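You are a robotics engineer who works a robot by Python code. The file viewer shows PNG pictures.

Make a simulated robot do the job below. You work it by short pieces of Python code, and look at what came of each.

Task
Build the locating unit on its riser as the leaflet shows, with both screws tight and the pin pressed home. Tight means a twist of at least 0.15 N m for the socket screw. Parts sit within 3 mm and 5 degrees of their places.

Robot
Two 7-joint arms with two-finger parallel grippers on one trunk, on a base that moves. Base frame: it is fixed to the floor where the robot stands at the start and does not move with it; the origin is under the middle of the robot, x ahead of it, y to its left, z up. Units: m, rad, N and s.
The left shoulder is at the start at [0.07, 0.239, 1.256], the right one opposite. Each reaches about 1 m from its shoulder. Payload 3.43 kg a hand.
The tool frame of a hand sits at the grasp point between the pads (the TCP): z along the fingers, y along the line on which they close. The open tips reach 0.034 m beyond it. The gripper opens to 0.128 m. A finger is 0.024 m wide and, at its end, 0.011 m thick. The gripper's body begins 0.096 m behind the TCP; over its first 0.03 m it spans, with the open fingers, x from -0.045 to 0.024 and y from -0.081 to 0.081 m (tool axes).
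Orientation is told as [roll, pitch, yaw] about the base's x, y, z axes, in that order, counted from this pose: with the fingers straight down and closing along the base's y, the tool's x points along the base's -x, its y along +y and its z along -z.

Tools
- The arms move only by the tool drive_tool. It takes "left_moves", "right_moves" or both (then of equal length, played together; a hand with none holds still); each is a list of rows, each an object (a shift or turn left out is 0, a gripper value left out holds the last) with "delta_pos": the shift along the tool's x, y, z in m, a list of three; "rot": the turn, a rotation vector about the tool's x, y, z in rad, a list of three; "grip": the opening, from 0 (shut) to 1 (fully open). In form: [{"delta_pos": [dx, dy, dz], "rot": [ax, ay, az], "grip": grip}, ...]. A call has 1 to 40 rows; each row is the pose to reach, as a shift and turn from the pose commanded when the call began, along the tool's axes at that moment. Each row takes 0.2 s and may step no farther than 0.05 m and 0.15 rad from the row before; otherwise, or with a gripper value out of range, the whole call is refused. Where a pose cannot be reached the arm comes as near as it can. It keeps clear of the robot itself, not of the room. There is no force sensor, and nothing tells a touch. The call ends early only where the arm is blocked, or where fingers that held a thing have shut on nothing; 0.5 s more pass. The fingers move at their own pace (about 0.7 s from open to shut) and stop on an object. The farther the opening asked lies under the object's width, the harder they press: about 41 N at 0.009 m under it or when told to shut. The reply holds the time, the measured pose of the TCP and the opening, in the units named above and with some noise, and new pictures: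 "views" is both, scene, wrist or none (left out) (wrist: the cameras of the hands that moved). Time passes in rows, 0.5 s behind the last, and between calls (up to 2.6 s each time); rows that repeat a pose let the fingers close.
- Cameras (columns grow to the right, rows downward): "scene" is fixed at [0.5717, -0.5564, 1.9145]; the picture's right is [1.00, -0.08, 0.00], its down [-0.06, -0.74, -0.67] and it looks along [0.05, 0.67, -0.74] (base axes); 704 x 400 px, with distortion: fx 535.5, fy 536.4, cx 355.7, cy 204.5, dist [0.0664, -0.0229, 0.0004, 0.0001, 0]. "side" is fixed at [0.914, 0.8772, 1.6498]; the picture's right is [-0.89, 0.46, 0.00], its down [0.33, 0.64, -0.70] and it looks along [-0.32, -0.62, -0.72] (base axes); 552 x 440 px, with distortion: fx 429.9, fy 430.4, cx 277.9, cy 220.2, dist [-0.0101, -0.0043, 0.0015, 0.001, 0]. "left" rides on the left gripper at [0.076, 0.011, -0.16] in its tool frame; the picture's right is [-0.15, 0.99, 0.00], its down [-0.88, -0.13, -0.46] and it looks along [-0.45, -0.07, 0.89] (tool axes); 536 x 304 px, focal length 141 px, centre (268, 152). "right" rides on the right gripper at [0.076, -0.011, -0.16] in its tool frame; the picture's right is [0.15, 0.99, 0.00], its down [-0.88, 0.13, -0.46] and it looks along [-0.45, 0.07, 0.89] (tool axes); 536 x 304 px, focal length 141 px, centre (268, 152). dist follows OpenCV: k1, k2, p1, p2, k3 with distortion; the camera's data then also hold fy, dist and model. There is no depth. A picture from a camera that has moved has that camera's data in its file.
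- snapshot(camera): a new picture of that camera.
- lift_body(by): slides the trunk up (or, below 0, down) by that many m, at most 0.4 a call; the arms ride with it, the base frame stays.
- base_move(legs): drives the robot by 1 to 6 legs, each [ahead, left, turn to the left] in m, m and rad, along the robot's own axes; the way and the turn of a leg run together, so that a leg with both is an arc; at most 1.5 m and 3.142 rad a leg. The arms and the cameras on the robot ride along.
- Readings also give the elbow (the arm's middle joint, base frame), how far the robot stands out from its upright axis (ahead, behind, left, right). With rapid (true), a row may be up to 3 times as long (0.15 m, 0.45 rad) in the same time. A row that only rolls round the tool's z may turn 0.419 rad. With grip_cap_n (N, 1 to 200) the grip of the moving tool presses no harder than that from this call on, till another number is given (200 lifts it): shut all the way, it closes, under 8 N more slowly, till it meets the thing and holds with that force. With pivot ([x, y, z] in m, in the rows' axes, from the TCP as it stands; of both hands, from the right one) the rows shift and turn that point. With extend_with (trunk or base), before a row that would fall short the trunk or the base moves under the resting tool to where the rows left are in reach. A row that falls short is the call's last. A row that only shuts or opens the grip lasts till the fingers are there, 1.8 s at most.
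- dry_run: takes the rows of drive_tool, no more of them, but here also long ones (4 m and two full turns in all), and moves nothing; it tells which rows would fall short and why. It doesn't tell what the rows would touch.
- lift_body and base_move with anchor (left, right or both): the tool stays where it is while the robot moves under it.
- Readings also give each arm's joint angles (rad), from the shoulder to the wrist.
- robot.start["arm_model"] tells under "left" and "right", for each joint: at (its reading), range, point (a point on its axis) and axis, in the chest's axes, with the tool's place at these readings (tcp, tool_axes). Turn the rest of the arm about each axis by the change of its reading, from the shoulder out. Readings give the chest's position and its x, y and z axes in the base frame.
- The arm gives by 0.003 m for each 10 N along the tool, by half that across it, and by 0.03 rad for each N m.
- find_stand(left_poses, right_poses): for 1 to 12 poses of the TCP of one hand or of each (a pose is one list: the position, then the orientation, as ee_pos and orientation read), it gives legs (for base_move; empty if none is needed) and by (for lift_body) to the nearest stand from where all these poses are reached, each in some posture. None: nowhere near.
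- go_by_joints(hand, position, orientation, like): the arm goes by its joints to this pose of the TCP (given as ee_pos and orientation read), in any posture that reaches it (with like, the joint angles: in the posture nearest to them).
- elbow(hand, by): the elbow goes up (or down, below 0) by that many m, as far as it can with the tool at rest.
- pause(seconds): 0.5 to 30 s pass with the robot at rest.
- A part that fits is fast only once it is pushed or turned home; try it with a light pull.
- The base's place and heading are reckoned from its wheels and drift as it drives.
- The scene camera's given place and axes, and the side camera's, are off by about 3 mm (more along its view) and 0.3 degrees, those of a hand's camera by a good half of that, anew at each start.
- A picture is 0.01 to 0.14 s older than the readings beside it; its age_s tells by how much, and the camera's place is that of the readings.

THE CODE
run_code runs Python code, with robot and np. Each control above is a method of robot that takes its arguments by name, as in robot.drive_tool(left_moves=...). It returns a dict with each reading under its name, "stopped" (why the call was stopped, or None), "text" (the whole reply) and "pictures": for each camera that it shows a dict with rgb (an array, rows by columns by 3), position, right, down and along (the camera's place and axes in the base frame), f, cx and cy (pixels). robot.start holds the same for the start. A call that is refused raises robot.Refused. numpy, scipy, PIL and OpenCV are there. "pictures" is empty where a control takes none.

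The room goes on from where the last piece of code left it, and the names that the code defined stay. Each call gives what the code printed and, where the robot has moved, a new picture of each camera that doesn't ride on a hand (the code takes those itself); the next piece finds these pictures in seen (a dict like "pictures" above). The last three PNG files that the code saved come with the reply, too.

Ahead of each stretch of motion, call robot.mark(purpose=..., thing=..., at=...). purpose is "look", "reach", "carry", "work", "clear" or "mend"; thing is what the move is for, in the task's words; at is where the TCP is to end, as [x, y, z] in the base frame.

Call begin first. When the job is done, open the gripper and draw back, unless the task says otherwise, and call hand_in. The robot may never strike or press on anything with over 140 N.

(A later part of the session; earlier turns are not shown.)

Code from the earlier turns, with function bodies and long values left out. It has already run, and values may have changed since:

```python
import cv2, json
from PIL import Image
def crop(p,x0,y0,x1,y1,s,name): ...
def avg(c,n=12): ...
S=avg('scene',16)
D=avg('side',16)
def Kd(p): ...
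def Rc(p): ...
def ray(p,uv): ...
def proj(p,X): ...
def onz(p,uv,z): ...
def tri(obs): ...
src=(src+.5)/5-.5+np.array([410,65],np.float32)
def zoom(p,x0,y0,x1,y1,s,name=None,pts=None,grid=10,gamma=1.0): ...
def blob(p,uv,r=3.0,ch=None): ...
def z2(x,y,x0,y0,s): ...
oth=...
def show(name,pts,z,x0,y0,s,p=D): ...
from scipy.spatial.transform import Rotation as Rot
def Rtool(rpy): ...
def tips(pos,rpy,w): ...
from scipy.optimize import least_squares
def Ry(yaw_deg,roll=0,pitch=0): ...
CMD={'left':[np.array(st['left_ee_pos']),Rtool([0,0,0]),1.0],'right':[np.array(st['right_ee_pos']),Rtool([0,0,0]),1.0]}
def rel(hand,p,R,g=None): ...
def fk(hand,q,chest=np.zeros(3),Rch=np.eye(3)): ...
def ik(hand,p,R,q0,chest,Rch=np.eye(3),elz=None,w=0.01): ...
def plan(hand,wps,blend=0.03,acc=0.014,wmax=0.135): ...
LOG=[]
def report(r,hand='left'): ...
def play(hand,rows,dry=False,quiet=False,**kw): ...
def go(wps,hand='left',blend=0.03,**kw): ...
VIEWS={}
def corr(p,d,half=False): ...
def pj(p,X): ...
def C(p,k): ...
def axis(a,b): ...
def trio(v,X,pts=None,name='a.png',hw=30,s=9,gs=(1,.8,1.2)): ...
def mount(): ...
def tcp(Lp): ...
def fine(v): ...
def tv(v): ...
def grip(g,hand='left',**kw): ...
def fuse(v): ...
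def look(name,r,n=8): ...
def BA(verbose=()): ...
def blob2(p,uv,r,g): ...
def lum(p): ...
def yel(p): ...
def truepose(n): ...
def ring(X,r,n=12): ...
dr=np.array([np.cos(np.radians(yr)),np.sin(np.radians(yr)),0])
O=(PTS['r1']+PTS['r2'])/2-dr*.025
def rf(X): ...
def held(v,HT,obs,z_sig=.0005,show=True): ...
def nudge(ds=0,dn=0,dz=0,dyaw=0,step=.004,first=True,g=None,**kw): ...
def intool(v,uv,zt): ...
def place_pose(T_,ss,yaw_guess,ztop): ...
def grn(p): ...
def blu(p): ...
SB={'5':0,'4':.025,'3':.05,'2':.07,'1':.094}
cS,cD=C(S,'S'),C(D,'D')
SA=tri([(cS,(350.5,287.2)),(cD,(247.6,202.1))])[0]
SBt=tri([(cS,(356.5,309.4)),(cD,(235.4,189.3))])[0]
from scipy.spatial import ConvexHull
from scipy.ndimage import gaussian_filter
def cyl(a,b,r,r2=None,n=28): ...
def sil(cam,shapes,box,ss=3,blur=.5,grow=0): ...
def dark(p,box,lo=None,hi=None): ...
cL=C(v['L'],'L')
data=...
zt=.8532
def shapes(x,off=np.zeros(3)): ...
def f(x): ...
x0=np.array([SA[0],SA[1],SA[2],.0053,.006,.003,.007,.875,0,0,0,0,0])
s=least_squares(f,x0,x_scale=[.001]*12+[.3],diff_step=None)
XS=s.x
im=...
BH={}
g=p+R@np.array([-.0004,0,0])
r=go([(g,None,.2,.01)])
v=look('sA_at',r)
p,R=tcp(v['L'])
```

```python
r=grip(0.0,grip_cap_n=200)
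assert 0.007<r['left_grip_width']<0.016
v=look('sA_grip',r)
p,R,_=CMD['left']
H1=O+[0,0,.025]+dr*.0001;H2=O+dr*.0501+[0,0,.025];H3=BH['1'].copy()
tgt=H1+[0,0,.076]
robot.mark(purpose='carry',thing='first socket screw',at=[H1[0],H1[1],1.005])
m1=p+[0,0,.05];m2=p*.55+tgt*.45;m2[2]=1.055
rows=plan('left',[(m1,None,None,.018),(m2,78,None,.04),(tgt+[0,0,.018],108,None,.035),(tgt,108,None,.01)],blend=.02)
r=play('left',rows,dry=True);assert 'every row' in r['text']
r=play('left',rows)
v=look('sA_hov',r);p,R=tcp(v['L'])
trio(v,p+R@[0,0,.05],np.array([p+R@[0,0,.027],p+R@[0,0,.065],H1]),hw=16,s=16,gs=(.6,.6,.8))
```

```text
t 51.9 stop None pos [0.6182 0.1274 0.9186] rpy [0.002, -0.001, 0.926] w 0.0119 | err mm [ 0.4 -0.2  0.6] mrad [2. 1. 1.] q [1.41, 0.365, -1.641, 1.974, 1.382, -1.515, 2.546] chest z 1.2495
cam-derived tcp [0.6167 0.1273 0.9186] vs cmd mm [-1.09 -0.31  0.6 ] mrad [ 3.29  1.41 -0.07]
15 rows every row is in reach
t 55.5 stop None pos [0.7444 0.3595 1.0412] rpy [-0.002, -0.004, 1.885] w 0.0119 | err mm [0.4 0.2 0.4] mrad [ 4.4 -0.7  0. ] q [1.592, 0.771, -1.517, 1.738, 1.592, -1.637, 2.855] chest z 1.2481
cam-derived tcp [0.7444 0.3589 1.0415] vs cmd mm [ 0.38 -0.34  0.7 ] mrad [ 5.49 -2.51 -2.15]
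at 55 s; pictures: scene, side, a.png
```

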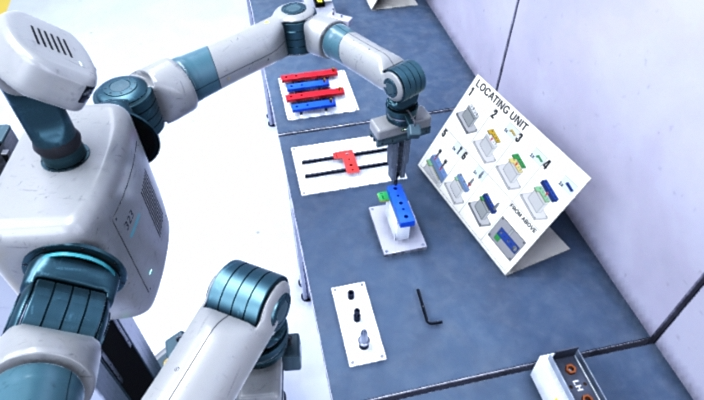

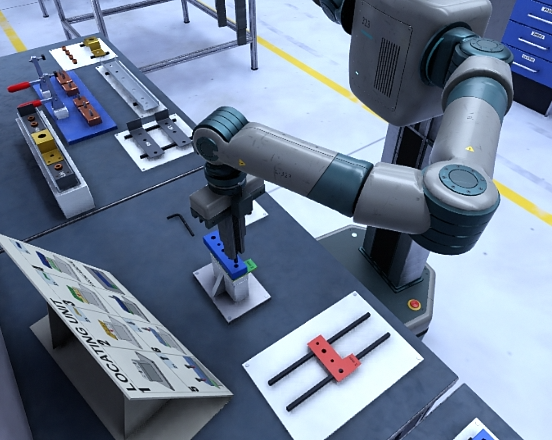

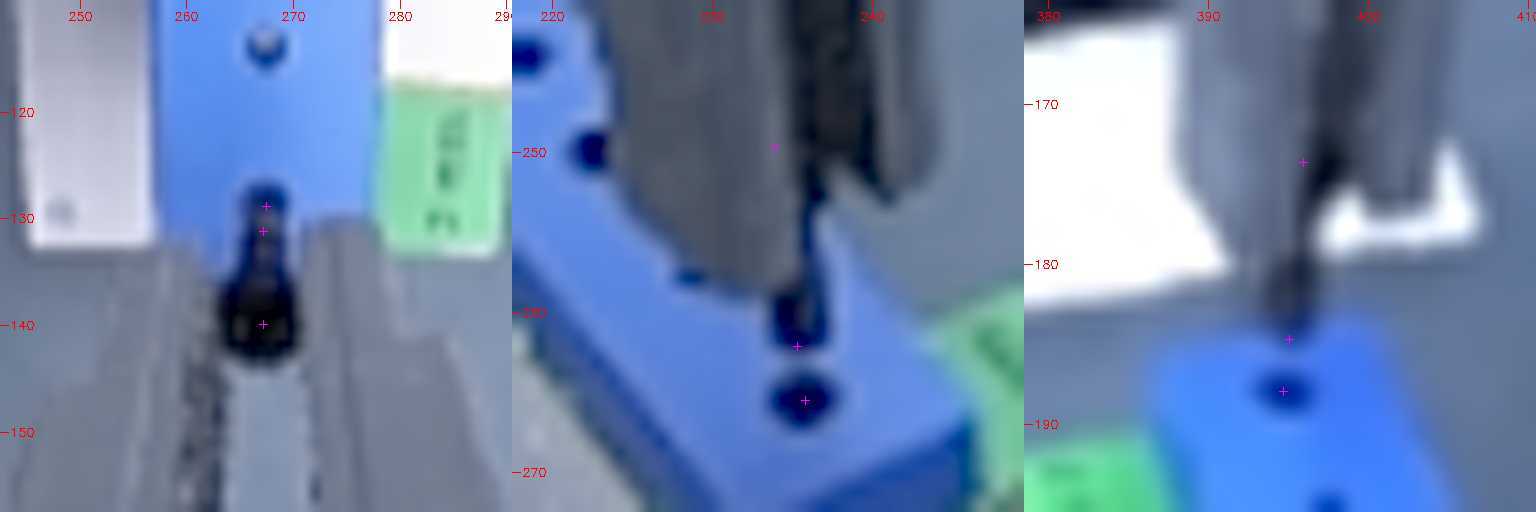

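```python
p,R,_=CMD['left'];q=p+[-.0001,-.0002,0]
r=play('left',[(np.array([q[0],q[1],z]),R,0.0) for z in (1.036,1.031,1.0275,1.0245,1.020,1.015,1.010,1.006,1.003,1.001)])
v=look('sA_in',r);p,R=tcp(v['L'])
trio(v,H1,np.array([p+R@[0,0,.027],H1,H2,H3]),hw=20,s=13,gs=(.6,.6,.8))
zoom(v['L'],0,0,536,304,3,'b.png',grid=20)
```

```text
t 57.7 stop None pos [0.7438 0.3592 1.0038] rpy [-0.006, -0.003, 1.887] w 0.0118 | err mm [-0.1  0.1  2.8] mrad [ 4.7 -4.8  2. ] q [1.543, 0.771, -1.55, 1.744, 1.543, -1.578, 2.857] chest z 1.2488
cam-derived tcp [0.7427 0.3581 1.0047] vs cmd mm [-1.26 -1.02  3.72] mrad [ 7.23 -2.22  1.72]
at 58 s; pictures: scene, side, a.png, b.png
```

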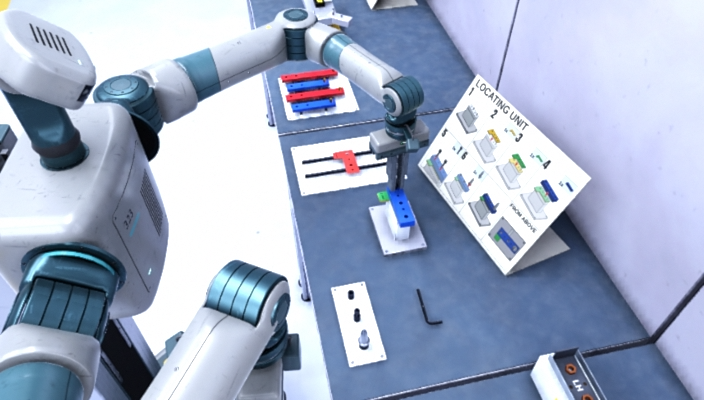

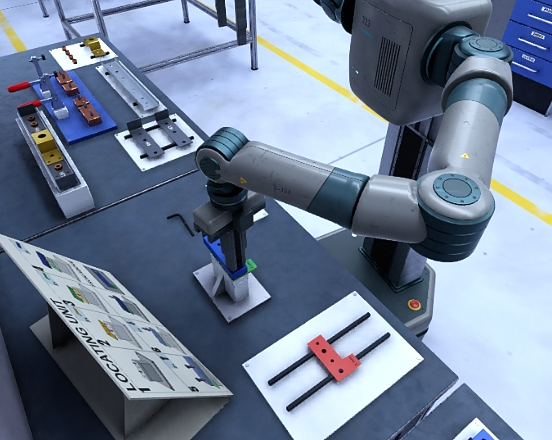

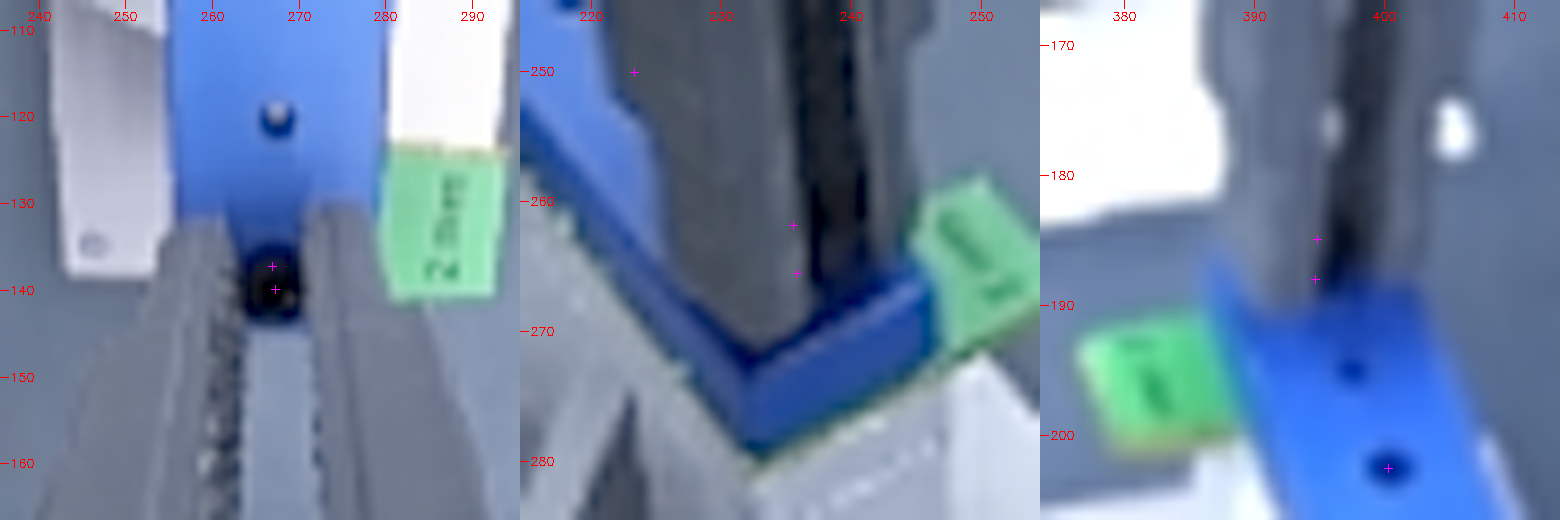

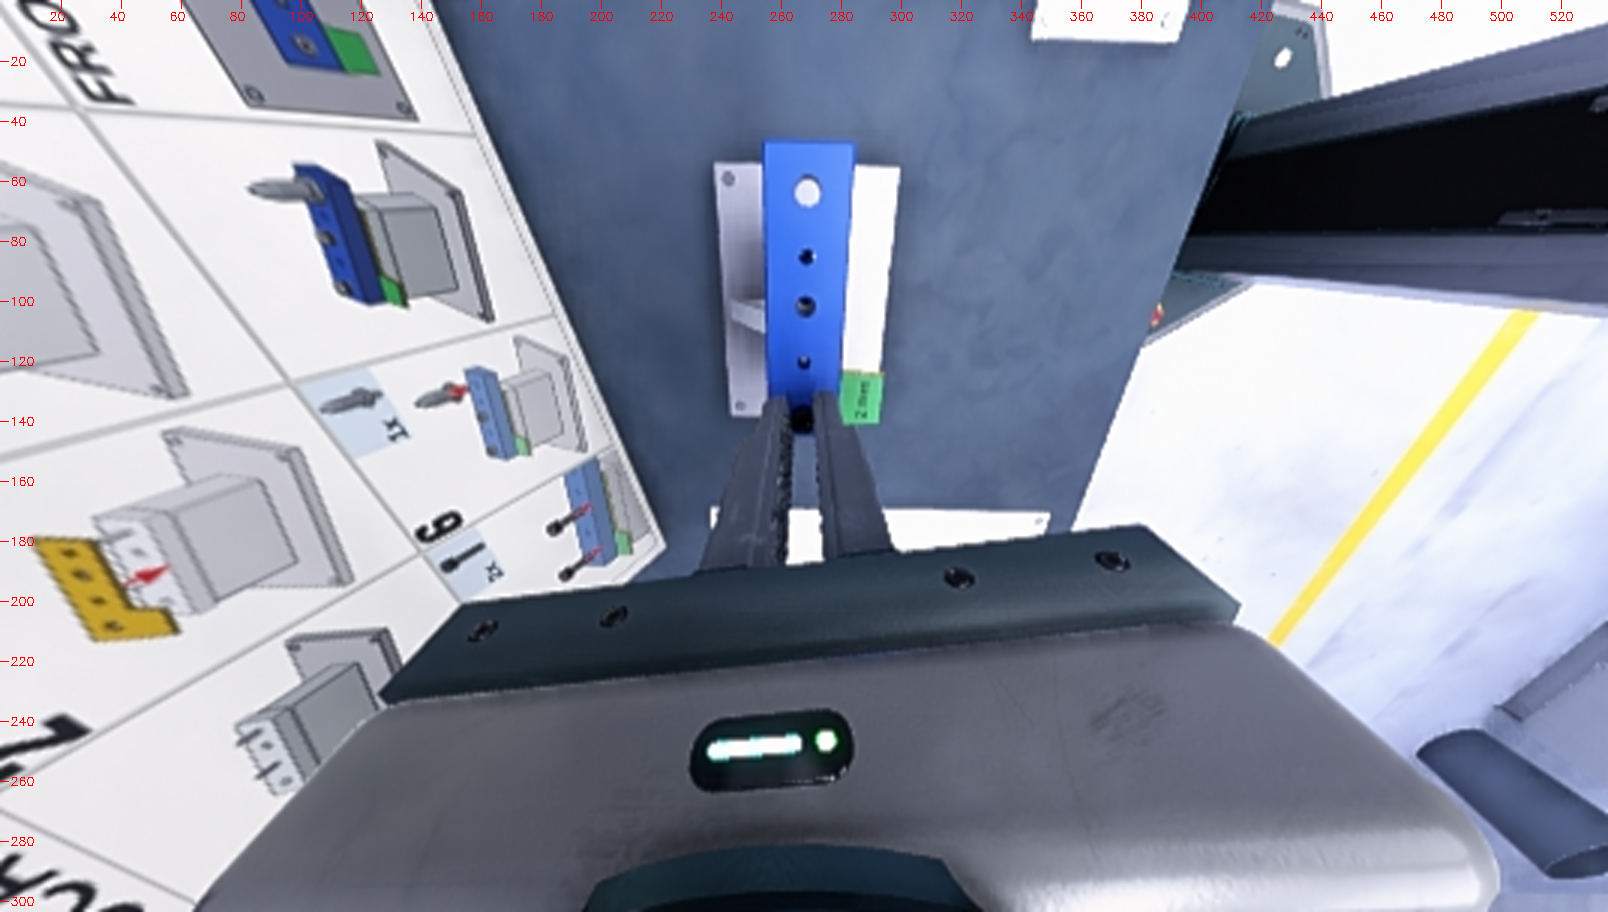

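```python
def roll_rows(ang,g=None,wmax=.40):
    n=int(np.ceil(abs(ang)/wmax+1.0));w=np.ones(n)
    if n>2: w[0]=w[-1]=.5
    a=np.cumsum(w)/w.sum()*ang
    rows=[{'rot':[0,0,float(x)]} for x in a]
    if g is not None: rows[0]['grip']=g
    return rows
def roll(ang,g=None,wmax=.40,dry=False,**kw):
    rows=roll_rows(ang,g,wmax)
    if dry: print(robot.dry_run(left_moves=rows)['text']);return
    r=robot.drive_tool(left_moves=rows,**kw)
    p,R,g0=CMD['left'];CMD['left']=[p,R@Rot.from_euler('z',ang).as_matrix(),g0 if g is None else g];LOG.append(('left',list(CMD['left']),r));report(r)
    if r['stopped'] or 'short' in r['text']: print(r['text'])
    return r
roll(5.65,dry=True)
robot.mark(purpose='work',thing='first socket screw',at=[H1[0],H1[1],1.000])
r=roll(5.65)
v=look('sA_1',r);p,R=tcp(v['L'])
trio(v,H1,np.array([p+R@[0,0,.027],H1,H2,H3]),hw=20,s=13,gs=(.6,.6,.8))
```

```text
every row is in reach
t 61.5 stop None pos [0.7442 0.3591 1.0037] rpy [-0.004, 0.0, 2.524] w 0.0118 | err mm [0.3 0.  2.7] mrad [ 3.3 -2.3  5.9] q [1.578, 0.773, -1.595, 1.742, 1.567, -1.548, -2.791] chest z 1.246
cam-derived tcp [0.7439 0.3583 1.0026] vs cmd mm [ 0.   -0.81  1.55] mrad [ 1.29 -2.08  3.06]
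at 61 s; pictures: scene, side, a.png
```

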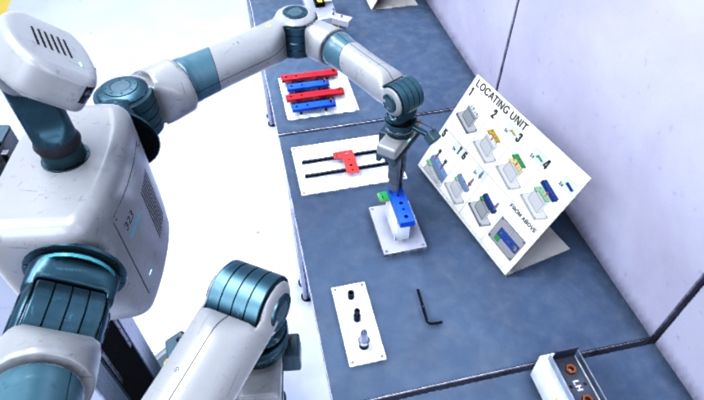

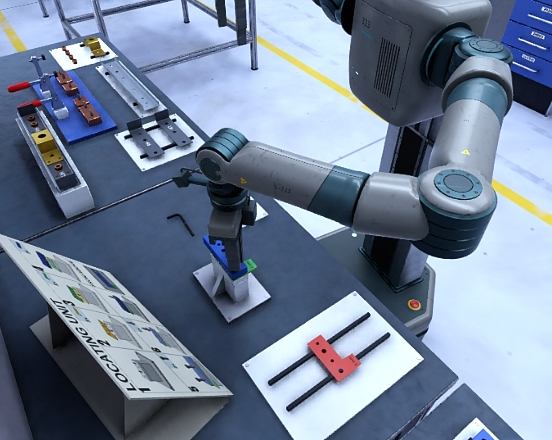

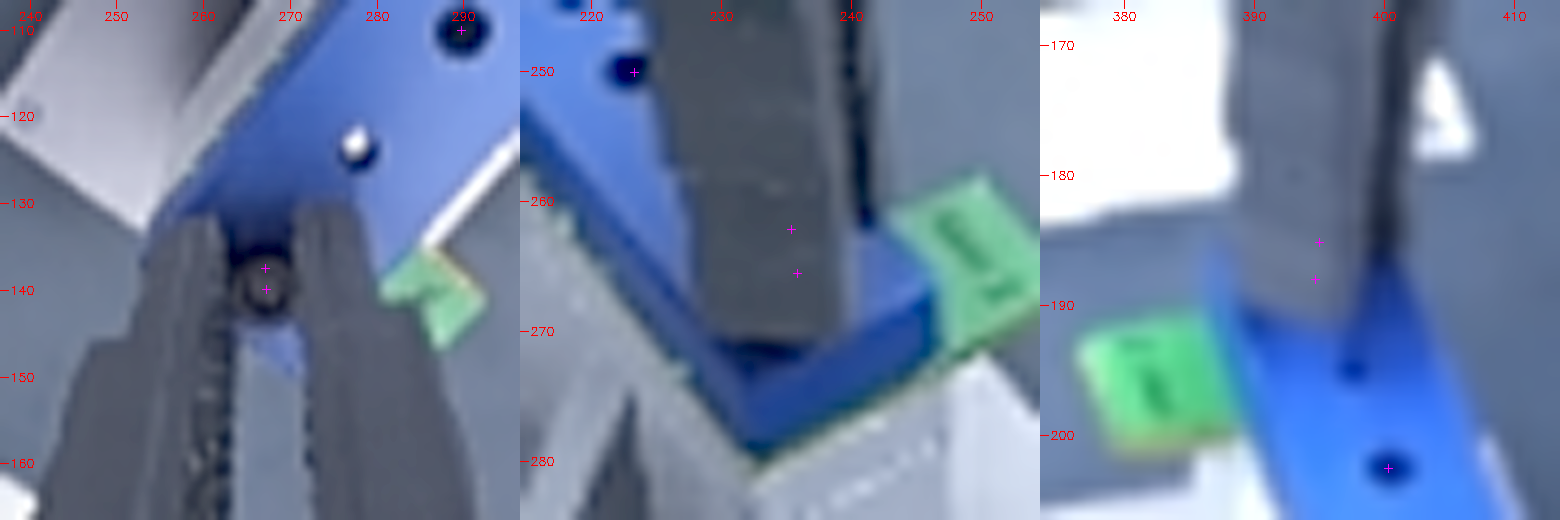

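```python
def back(ang=-5.65,g=.19):
    rows=[{'grip':g}]+roll_rows(ang,None,.41)
    r=robot.drive_tool(left_moves=rows)
    p,R,g0=CMD['left'];CMD['left']=[p,R@Rot.from_euler('z',ang).as_matrix(),g];LOG.append(('left',list(CMD['left']),r));report(r)
    if r['stopped'] or 'short' in r['text']: print(r['text'])
    return r
r=back()
v=look('sA_o1',r,12)
trio(v,H1,None,hw=12,s=22,gs=(.5,.5,.7))
trio(v,H1,np.vstack([ring(H1+[0,0,.012],.0062),ring(H1+[0,0,.004],.0062)]),hw=12,s=22,gs=(.5,.5,.7),name='b.png')
```

```text
t 65.5 stop None pos [0.7453 0.3603 1.0017] rpy [0.0, -0.006, 1.888] w 0.0244 | err mm [1.4 1.2 0.7] mrad [5.7 1.9 3. ] q [1.538, 0.77, -1.548, 1.738, 1.543, -1.576, 2.857] chest z 1.2494
cam-derived tcp [0.7434 0.3587 1.0012] vs cmd mm [-0.53 -0.41  0.18] mrad [4.77 1.36 1.7 ]
at 65 s; pictures: scene, side, a.png, b.png
```

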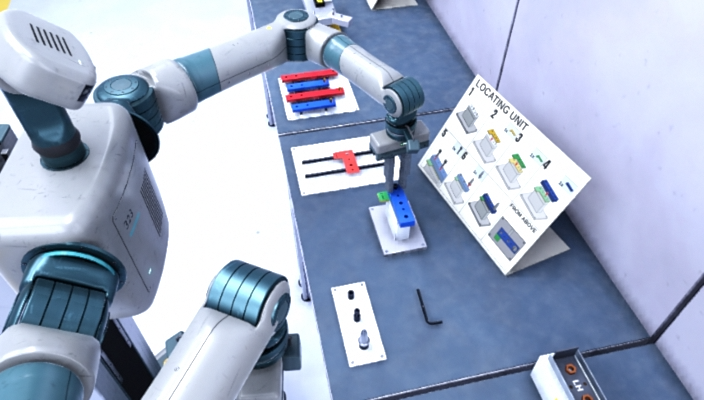

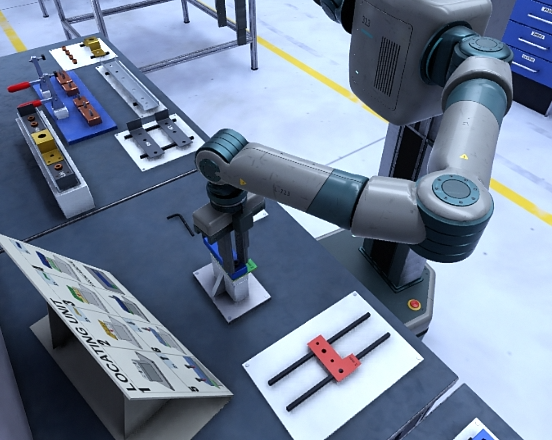

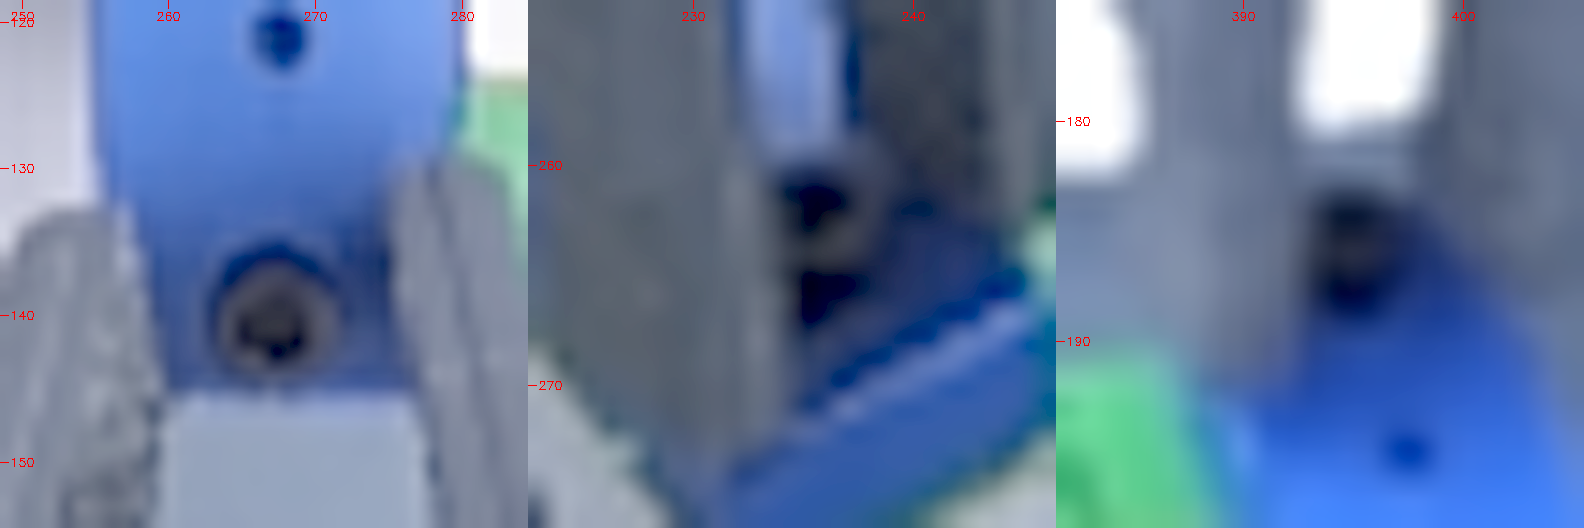

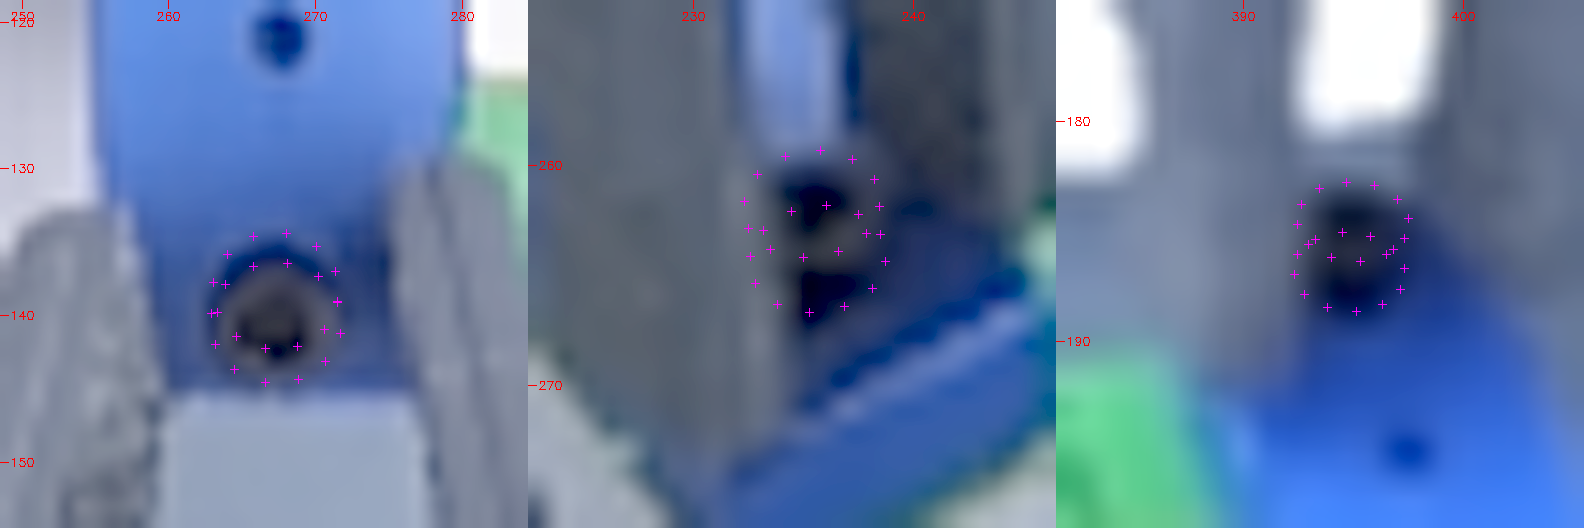

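```python
zT=.8496
LB0=onz(cS,src[3],zT+.002);LB1=onz(cS,src[2],zT+.002)
LT0,e=tri([(cS,src[0]),(cD,(125,397))]);print(LB0,LB1,LT0,e)
Ln=np.cross(LB1-LB0,LT0-LB0);Ln/=np.linalg.norm(Ln)
def cast(c,uv):
    o,d=ray(c,uv);best=None
    def hit(z): return o+d*(z-o[2])/d[2]
    if d[2]<0:
        X=hit(O[2]+.025);s,n_,_=rf(X)
        if -17<s<114 and abs(n_)<21: return X
        X=hit(O[2]+.005);s,n_,_=rf(X)
        if -17<s<18 and -47<n_<0: return X
    t=(LB0-o)@Ln/(d@Ln);X=o+d*t
    if t>0:
        ab=np.linalg.lstsq(np.c_[LB1-LB0,LT0-LB0],X-LB0,rcond=None)[0]
        if -.02<ab[0]<1.02 and -.02<ab[1]<1.02: return X
    if d[2]<0:
        X=hit(.861);s,n_,_=rf(X)
        if -50<s<122 and -62<n_<60: return X
        X=hit(.853);s,n_,_=rf(X)
        if -235<n_<330 and abs(s)<600: return X
    return None
def dpose(va,vb,show=None):
    a=cv2.GaussianBlur(lum(va['L']),(0,0),.8);b=cv2.GaussianBlur(lum(vb['L']),(0,0),.8)
    def nrm(x): return np.clip(128+(x-cv2.GaussianBlur(x,(0,0),4))*1.5,0,255).astype(np.uint8)
    a,b=nrm(a),nrm(b);m=np.full(a.shape,255,np.uint8)
    cv2.fillPoly(m,[np.array([[238,122],[292,118],[322,172],[385,165],[420,200],[510,275],[510,304],[55,304],[120,222],[150,192],[212,184]])],0);m[:6]=0;m[:,:6]=0;m[:,-6:]=0
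    pts=cv2.goodFeaturesToTrack(a,500,.02,4,mask=m)[:,0];c=C(va['L'],'L')
    X=[cast(c,p) for p in pts];ok=[x is not None for x in X];pts=pts[ok];X=np.array([x for x in X if x is not None])
    p1,st_,er=cv2.calcOpticalFlowPyrLK(a,b,pts.reshape(-1,1,2),None,winSize=(11,11),maxLevel=2,criteria=(3,50,.001));p1=p1[:,0];k=st_[:,0]>0
    p0,R0_=tcp(va['L'])
    def f(x):
        Rd=Rot.from_rotvec(x[3:]).as_matrix();Xi=(X[k]-p0-x[:3])@Rd+p0
        return (proj(c,Xi)-p1[k]).ravel()
    s=least_squares(f,np.zeros(6),x_scale=.001,loss='cauchy',f_scale=.1)
    sg=1.48*np.median(abs(s.fun));sd=np.sqrt(np.diag(np.linalg.inv(s.jac.T@s.jac)))*sg
    print('dpose mm',(s.x[:3]*1e3).round(2),'mrad',(s.x[3:]*1e3).round(2),'n',k.sum(),'sig px',round(sg,3),'sd z,yaw',(sd[[2,5]]*1e3).round(2));return s.x
dpose(VIEWS['sA_in'],VIEWS['sA_o1'])
def stroke(ang=5.65,wmax=.40):
    rows=[{'grip':0.0}]+roll_rows(ang,None,wmax)
    r=robot.drive_tool(left_moves=rows)
    p,R,g0=CMD['left'];CMD['left']=[p,R@Rot.from_euler('z',ang).as_matrix(),0.0];LOG.append(('left',list(CMD['left']),r));report(r)
    if r['stopped'] or 'short' in r['text']: print(r['text'])
    return r
r=stroke();v=look('sA_2',r);dpose(VIEWS['sA_1'],v)
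trio(v,H1,None,hw=12,s=22,gs=(.5,.5,.7))
```

```text
[0.84092635 0.55818437 0.8516    ] [0.9915818  0.16084952 0.8516    ] [0.98310739 0.60352419 1.11808394] [array([ 1.07, -0.14]), array([ 2.28, -0.39])]
dpose mm [ 0.13 -0.09 -2.91] mrad [-1.3   4.23  2.01] n 206 sig px 0.051 sd z,yaw [0.03 0.07]
t 69.7 stop None pos [0.7436 0.3591 1.0003] rpy [-0.002, 0.003, 2.513] w 0.0115 | err mm [-0.3  0.  -0.7] mrad [-0.1 -3.6 -5.1] q [1.538, 0.775, -1.562, 1.744, 1.539, -1.557, -2.801] chest z 1.2544
cam-derived tcp [0.7438 0.3582 1.001 ] vs cmd mm [-0.09 -0.89 -0.05] mrad [-0.23 -2.44 -7.28]
dpose mm [-0.    0.03 -2.82] mrad [ -2.31  -1.14 -10.9 ] n 196 sig px 0.066 sd z,yaw [0.02 0.07]
at 70 s; pictures: scene, side, a.png
```

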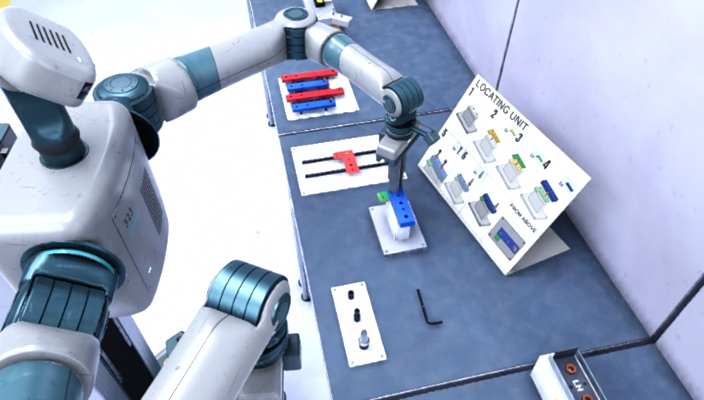

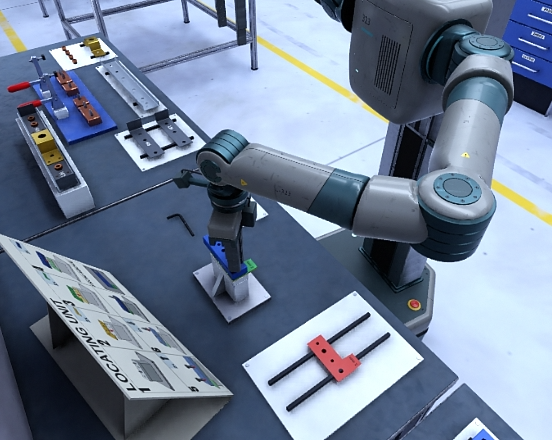

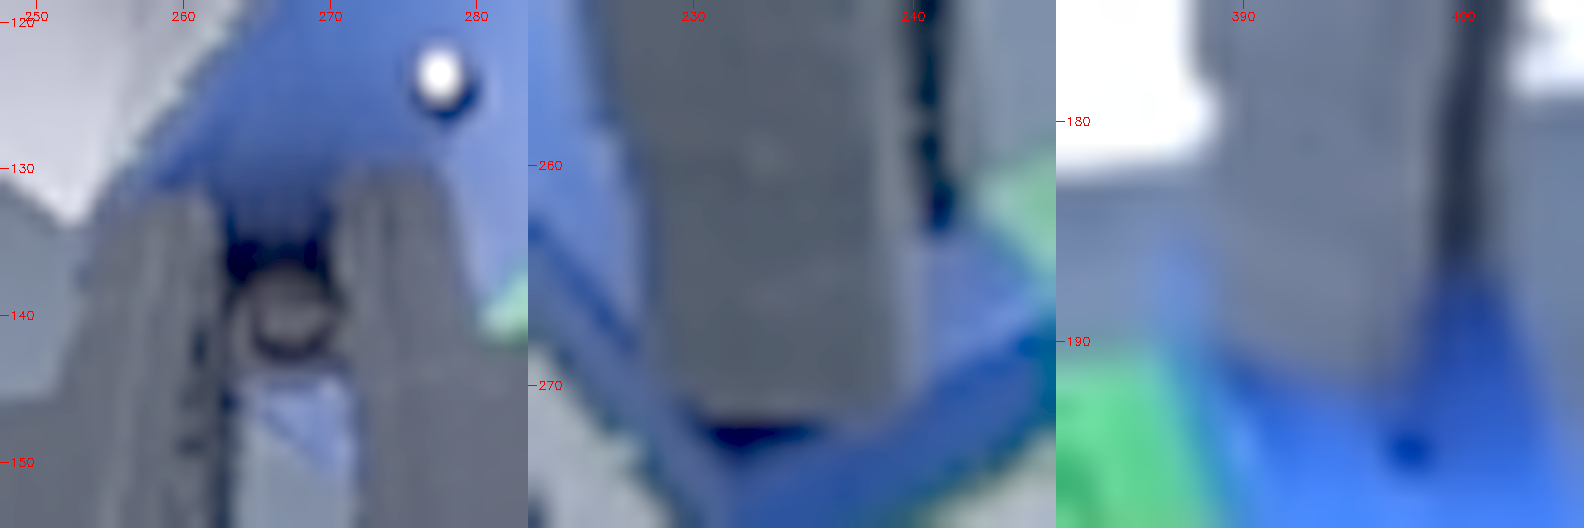

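```python
r=back();v=look('sA_o2',r,12);dpose(VIEWS['sA_o1'],v)
def series(names,X,name='a.png',hw=8,s=16):
    rows=[]
    for k,gm in zip('LDS',(.5,.5,.7)):
        u,w=proj(C(VIEWS[names[0]][k],k),X+[0,0,.006])[0].round().astype(int)
        rows.append(np.hstack([zoom(VIEWS[n][k],u-hw,w-hw,u+hw,w+hw,s,gamma=gm,grid=5) for n in names]))
    Image.fromarray(np.vstack(rows)).save(name)
series(['sA_o1','sA_o2'],H1,s=20)
r=stroke();v=look('sA_3',r);dpose(VIEWS['sA_2'],v)
```

```text
t 73.6 stop None pos [0.7439 0.3589 1.0003] rpy [0.002, -0.002, 1.883] w 0.0246 | err mm [-0.  -0.2 -0.7] mrad [ 1.3  2.5 -2. ] q [1.524, 0.77, -1.532, 1.738, 1.538, -1.583, 2.85] chest z 1.2499
cam-derived tcp [0.7432 0.359  1.0004] vs cmd mm [-0.69 -0.06 -0.55] mrad [ 2.93  2.04 -1.63]
dpose mm [ 0.18  0.04 -0.44] mrad [-2.03  1.14 -4.46] n 215 sig px 0.027 sd z,yaw [0.01 0.04]
t 77.8 stop None pos [0.7453 0.3598 0.9999] rpy [0.0, -0.001, 2.521] w 0.012 | err mm [ 1.4  0.7 -1.1] mrad [0.6 0.8 2.9] q [1.541, 0.773, -1.566, 1.742, 1.546, -1.557, -2.794] chest z 1.2521
cam-derived tcp [0.7442 0.3582 0.9993] vs cmd mm [ 0.28 -0.83 -1.71] mrad [-0.85  0.67  0.88]
dpose mm [ 0.14 -0.06 -0.45] mrad [-0.08  3.75  7.84] n 194 sig px 0.062 sd z,yaw [0.02 0.05]
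at 78 s; pictures: scene, side, a.png
```

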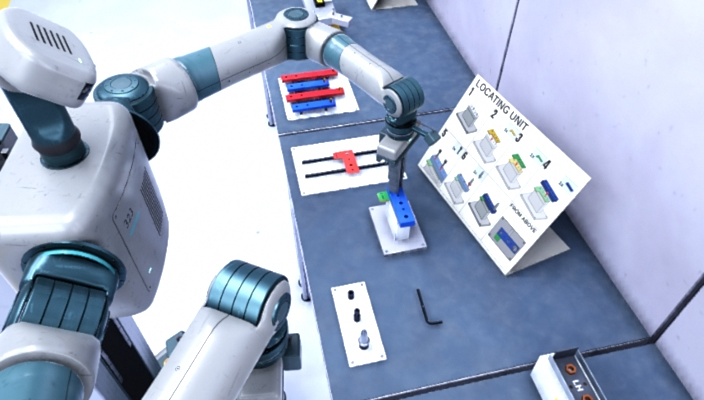

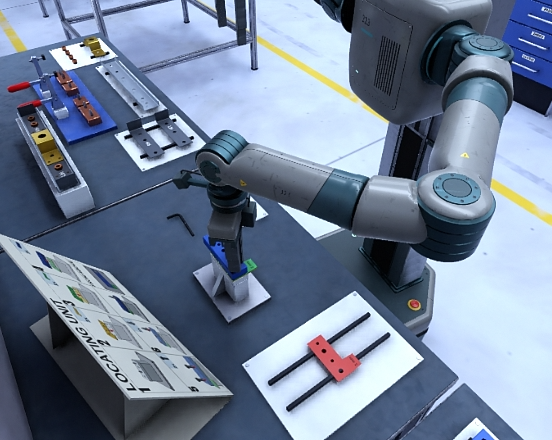

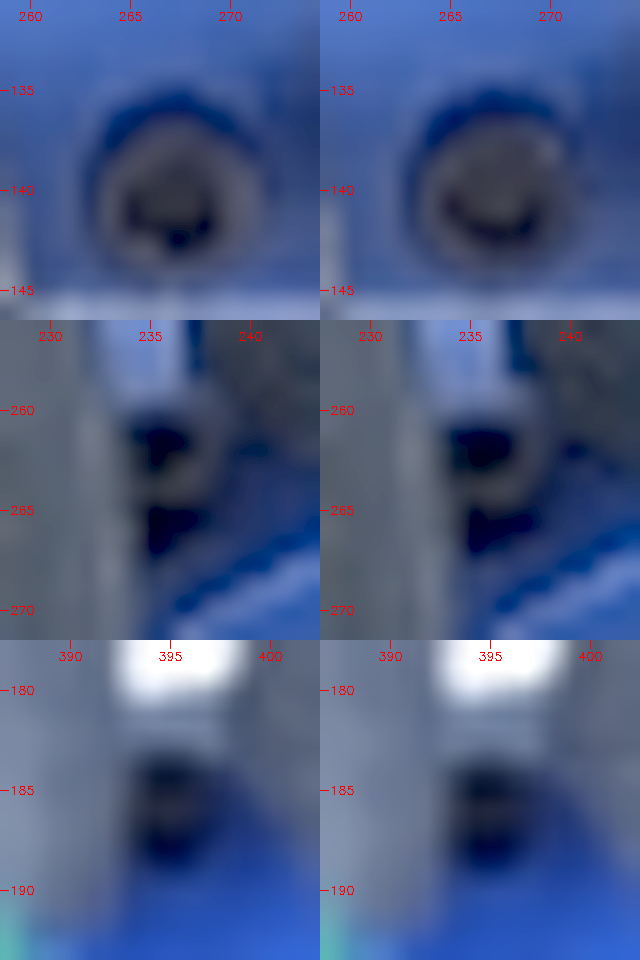

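```python
def cycle(tag,i,ang=5.65,bang=None,ref=None):
    ref=ref or tag
    r=back(-(bang or ang));vo=look(f'{tag}_o{i-1}',r,12);a=dpose(VIEWS[f'{ref}_o1'],vo)
    r=stroke(ang);v=look(f'{tag}_{i}',r);b=dpose(VIEWS[f'{ref}_2'],v)
    print('advance relative to stroke 2 (mm, + = less advance):',round((b[2]-a[2])*1e3,2));return v
v=cycle('sA',4)
series(['sA_o1','sA_o2','sA_o3'],H1,s=20)
```

```text
t 82.0 stop None pos [0.7427 0.3589 1.0013] rpy [-0.002, 0.001, 1.886] w 0.0241 | err mm [-1.2 -0.2  0.3] mrad [-0.3 -2.2  1. ] q [1.532, 0.773, -1.546, 1.744, 1.539, -1.573, 2.859] chest z 1.2503
cam-derived tcp [0.7436 0.3588 1.0023] vs cmd mm [-0.33 -0.28  1.31] mrad [ 2.97 -1.37  0.82]
dpose mm [-0.52  0.24  0.16] mrad [-3.34 -2.35  0.64] n 215 sig px 0.032 sd z,yaw [0.01 0.05]
t 86.3 stop None pos [0.7437 0.3587 1.0004] rpy [-0.006, 0.001, 2.517] w 0.0114 | err mm [-0.2 -0.4 -0.6] mrad [ 4.3 -4.3 -1.1] q [1.543, 0.773, -1.567, 1.745, 1.541, -1.557, -2.794] chest z 1.2533
cam-derived tcp [0.7436 0.3575 1.0005] vs cmd mm [-0.31 -1.61 -0.48] mrad [ 4.23 -3.75 -2.92]
dpose mm [-0.07  0.01  0.16] mrad [4.06 0.14 4.24] n 194 sig px 0.048 sd z,yaw [0.01 0.04]
advance relative to stroke 2 (mm, + = less advance): 0.01
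at 86 s; pictures: scene, side, a.png
```

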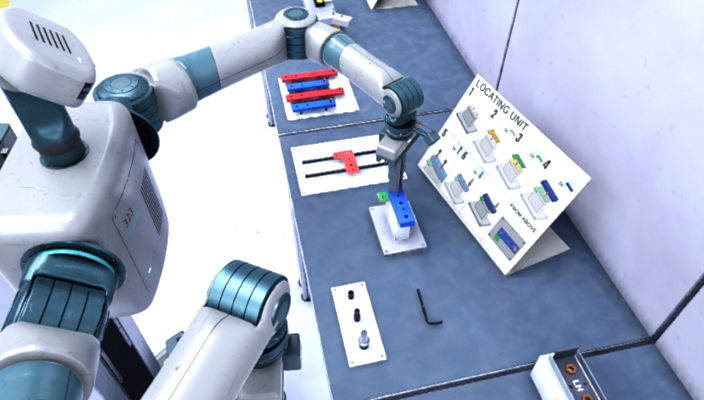

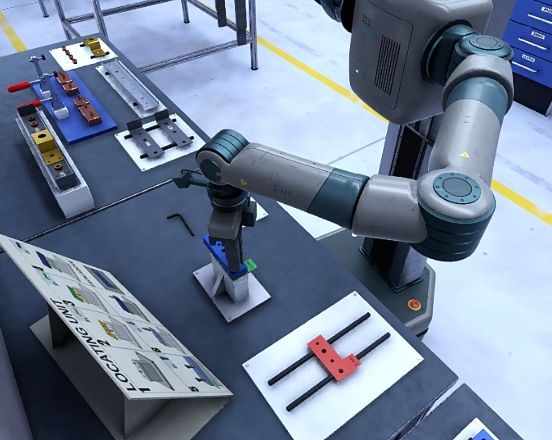

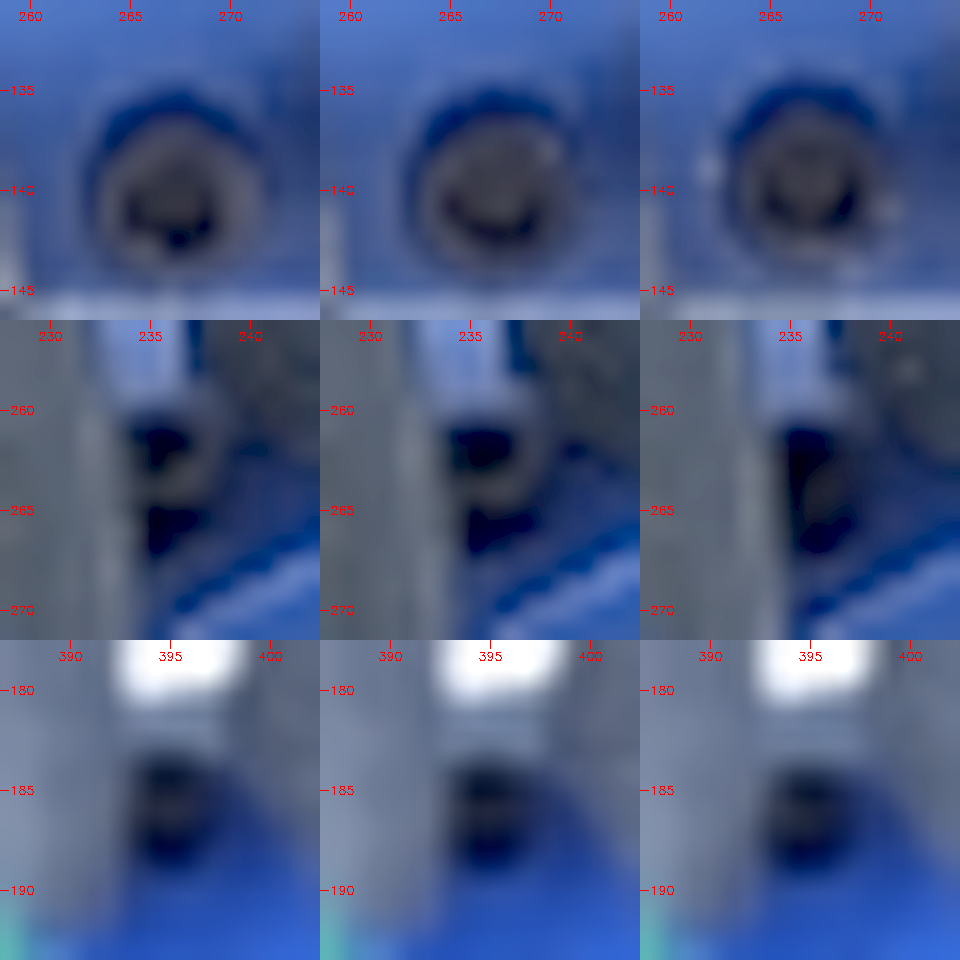

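```python
def back(ang=-5.65,g=.19,dz=0):
    rows=[{'grip':g}]+roll_rows(ang+(.12 if dz else 0),None,.41)
    if dz: rows.append({'rot':[0,0,ang],'delta_pos':[0,0,dz]})
    r=robot.drive_tool(left_moves=rows)
    p,R,g0=CMD['left'];CMD['left']=[p+R@[0,0,dz],R@Rot.from_euler('z',ang).as_matrix(),g];LOG.append(('left',list(CMD['left']),r));report(r)
    if r['stopped'] or 'short' in r['text']: print(r['text'])
    return r
def cycle(tag,i,dz=0,ang=5.65):
    r=back(-ang,dz=dz);vo=look(f'{tag}_o{i-1}',r,12);a=dpose(VIEWS[f'{tag}_o1'],vo)
    r=stroke(ang);v=look(f'{tag}_{i}',r);b=dpose(VIEWS[f'{tag}_2'],v)
    print('advance relative to stroke 2 (mm, + = less advance):',round((b[2]-a[2])*1e3,2));return v
v=cycle('sA',5,dz=.0007)
series(['sA_o1','sA_o2','sA_o3','sA_o4'],H1,s=20)
```

```text
t 90.4 stop None pos [0.7439 0.3586 1.001 ] rpy [0.003, -0.005, 1.886] w 0.0242 | err mm [-0.  -0.5  0.7] mrad [3.8 4.4 1.1] q [1.534, 0.768, -1.546, 1.737, 1.543, -1.576, 2.854] chest z 1.2492
cam-derived tcp [0.7434 0.3564 1.0003] vs cmd mm [-0.54 -2.64 -0.02] mrad [ 4.29  4.33 -1.82]
dpose mm [-0.14 -0.61 -0.67] mrad [-1.08  2.68 -3.57] n 215 sig px 0.029 sd z,yaw [0.01 0.04]
t 94.5 stop None pos [0.744  0.3594 1.0017] rpy [-0.004, -0.001, 2.521] w 0.0121 | err mm [0.1 0.3 1.4] mrad [ 3.8 -1.5  2.9] q [1.55, 0.771, -1.576, 1.742, 1.546, -1.553, -2.791] chest z 1.2521
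cam-derived tcp [0.7433 0.3569 1.0012] vs cmd mm [-0.62 -2.17  0.88] mrad [ 3.66 -0.33  1.87]
dpose mm [ 0.05 -0.11 -0.01] mrad [4.58 1.15 9.38] n 194 sig px 0.051 sd z,yaw [0.01 0.04]
advance relative to stroke 2 (mm, + = less advance): 0.66
at 95 s; pictures: scene, side, a.png
```

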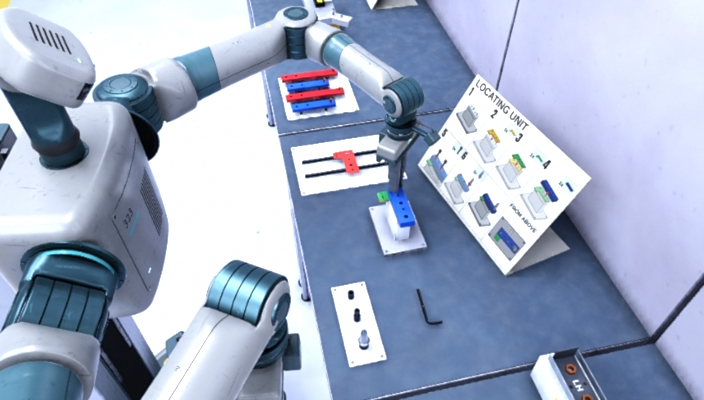

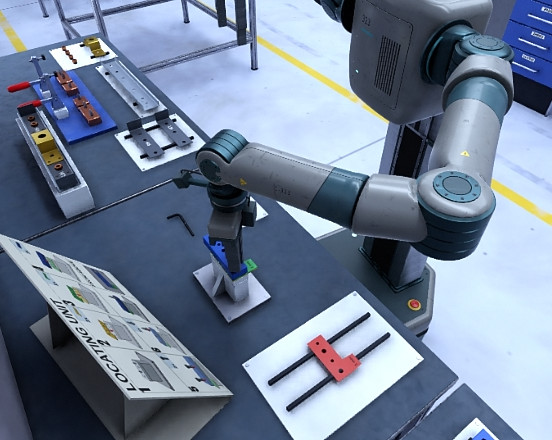

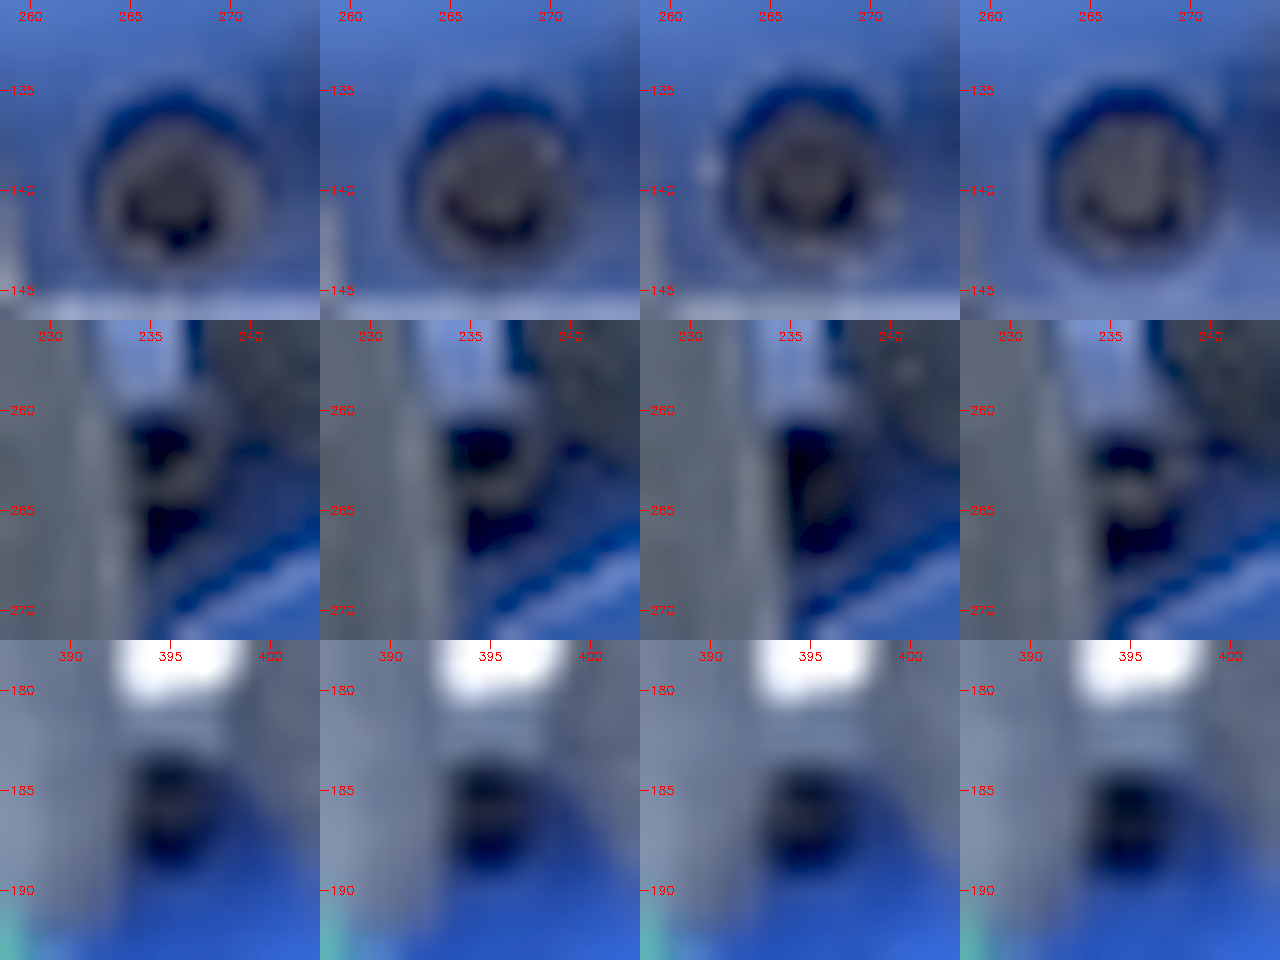

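```python
r=back();v=look('sA_o5',r,16);dpose(VIEWS['sA_o1'],v)
series(['sA_o1','sA_o2','sA_o3','sA_o4','sA_o5'],H1,s=20)
def edge(p,cols,y0,y1,ch=2):
    pr=p['f32'][y0:y1,cols[0]:cols[1],ch].mean(1);return pr
for n in ['sA_o1','sA_o2','sA_o3','sA_o4','sA_o5']:
    a=edge(VIEWS[n]['D'],(235,237),257,264);b=edge(VIEWS[n]['S'],(394,397),181,187,1)
    print(n,a.round(0),b.round(0),round(((a-a.min())/(a[0]-a.min()))[:a.argmin()].sum(),2),round(((b-b.min())/(b[0]-b.min()))[:b.argmin()].sum(),2))
Image.fromarray(np.hstack([zoom(VIEWS[n]['L'],258,131,276,149,17,gamma=.5,grid=5) for n in ['sA_1','sA_2','sA_3','sA_4','sA_5']])).save('b.png')
```

```text
t 98.5 stop None pos [0.7447 0.3584 1.0011] rpy [0.001, -0.005, 1.887] w 0.0238 | err mm [ 0.8 -0.7  0.8] mrad [4.4 2.5 2. ] q [1.531, 0.77, -1.545, 1.738, 1.541, -1.576, 2.857] chest z 1.2496
cam-derived tcp [0.7437 0.3588 1.0015] vs cmd mm [-0.19 -0.23  1.23] mrad [4.08 1.21 2.72]
dpose mm [-0.03 -0.41 -0.82] mrad [-1.62  0.55  1.03] n 215 sig px 0.027 sd z,yaw [0.01 0.04]
sA_o1 [143. 131. 107.  52.  16.   6.  11.] [109.  95.  58.  19.  15.  21.] 3.05 2.34
sA_o2 [143. 131. 120.  74.  22.   6.   8.] [109.  96.  76.  32.  11.  18.] 3.35 2.74
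sA_o3 [135. 126. 122.  83.  27.   8.   5.] [105.  92.  85.  42.  15.  19.] 3.64 2.93
sA_o4 [138. 121. 115.  97.  50.  15.  13.] [107.  96.  93.  52.  14.   9.] 3.67 3.21
sA_o5 [125. 111. 112.  97.  53.  15.  12.] [107.  96.  94.  59.  20.  11.] 3.89 3.35
at 98 s; pictures: scene, side, a.png, b.png
```

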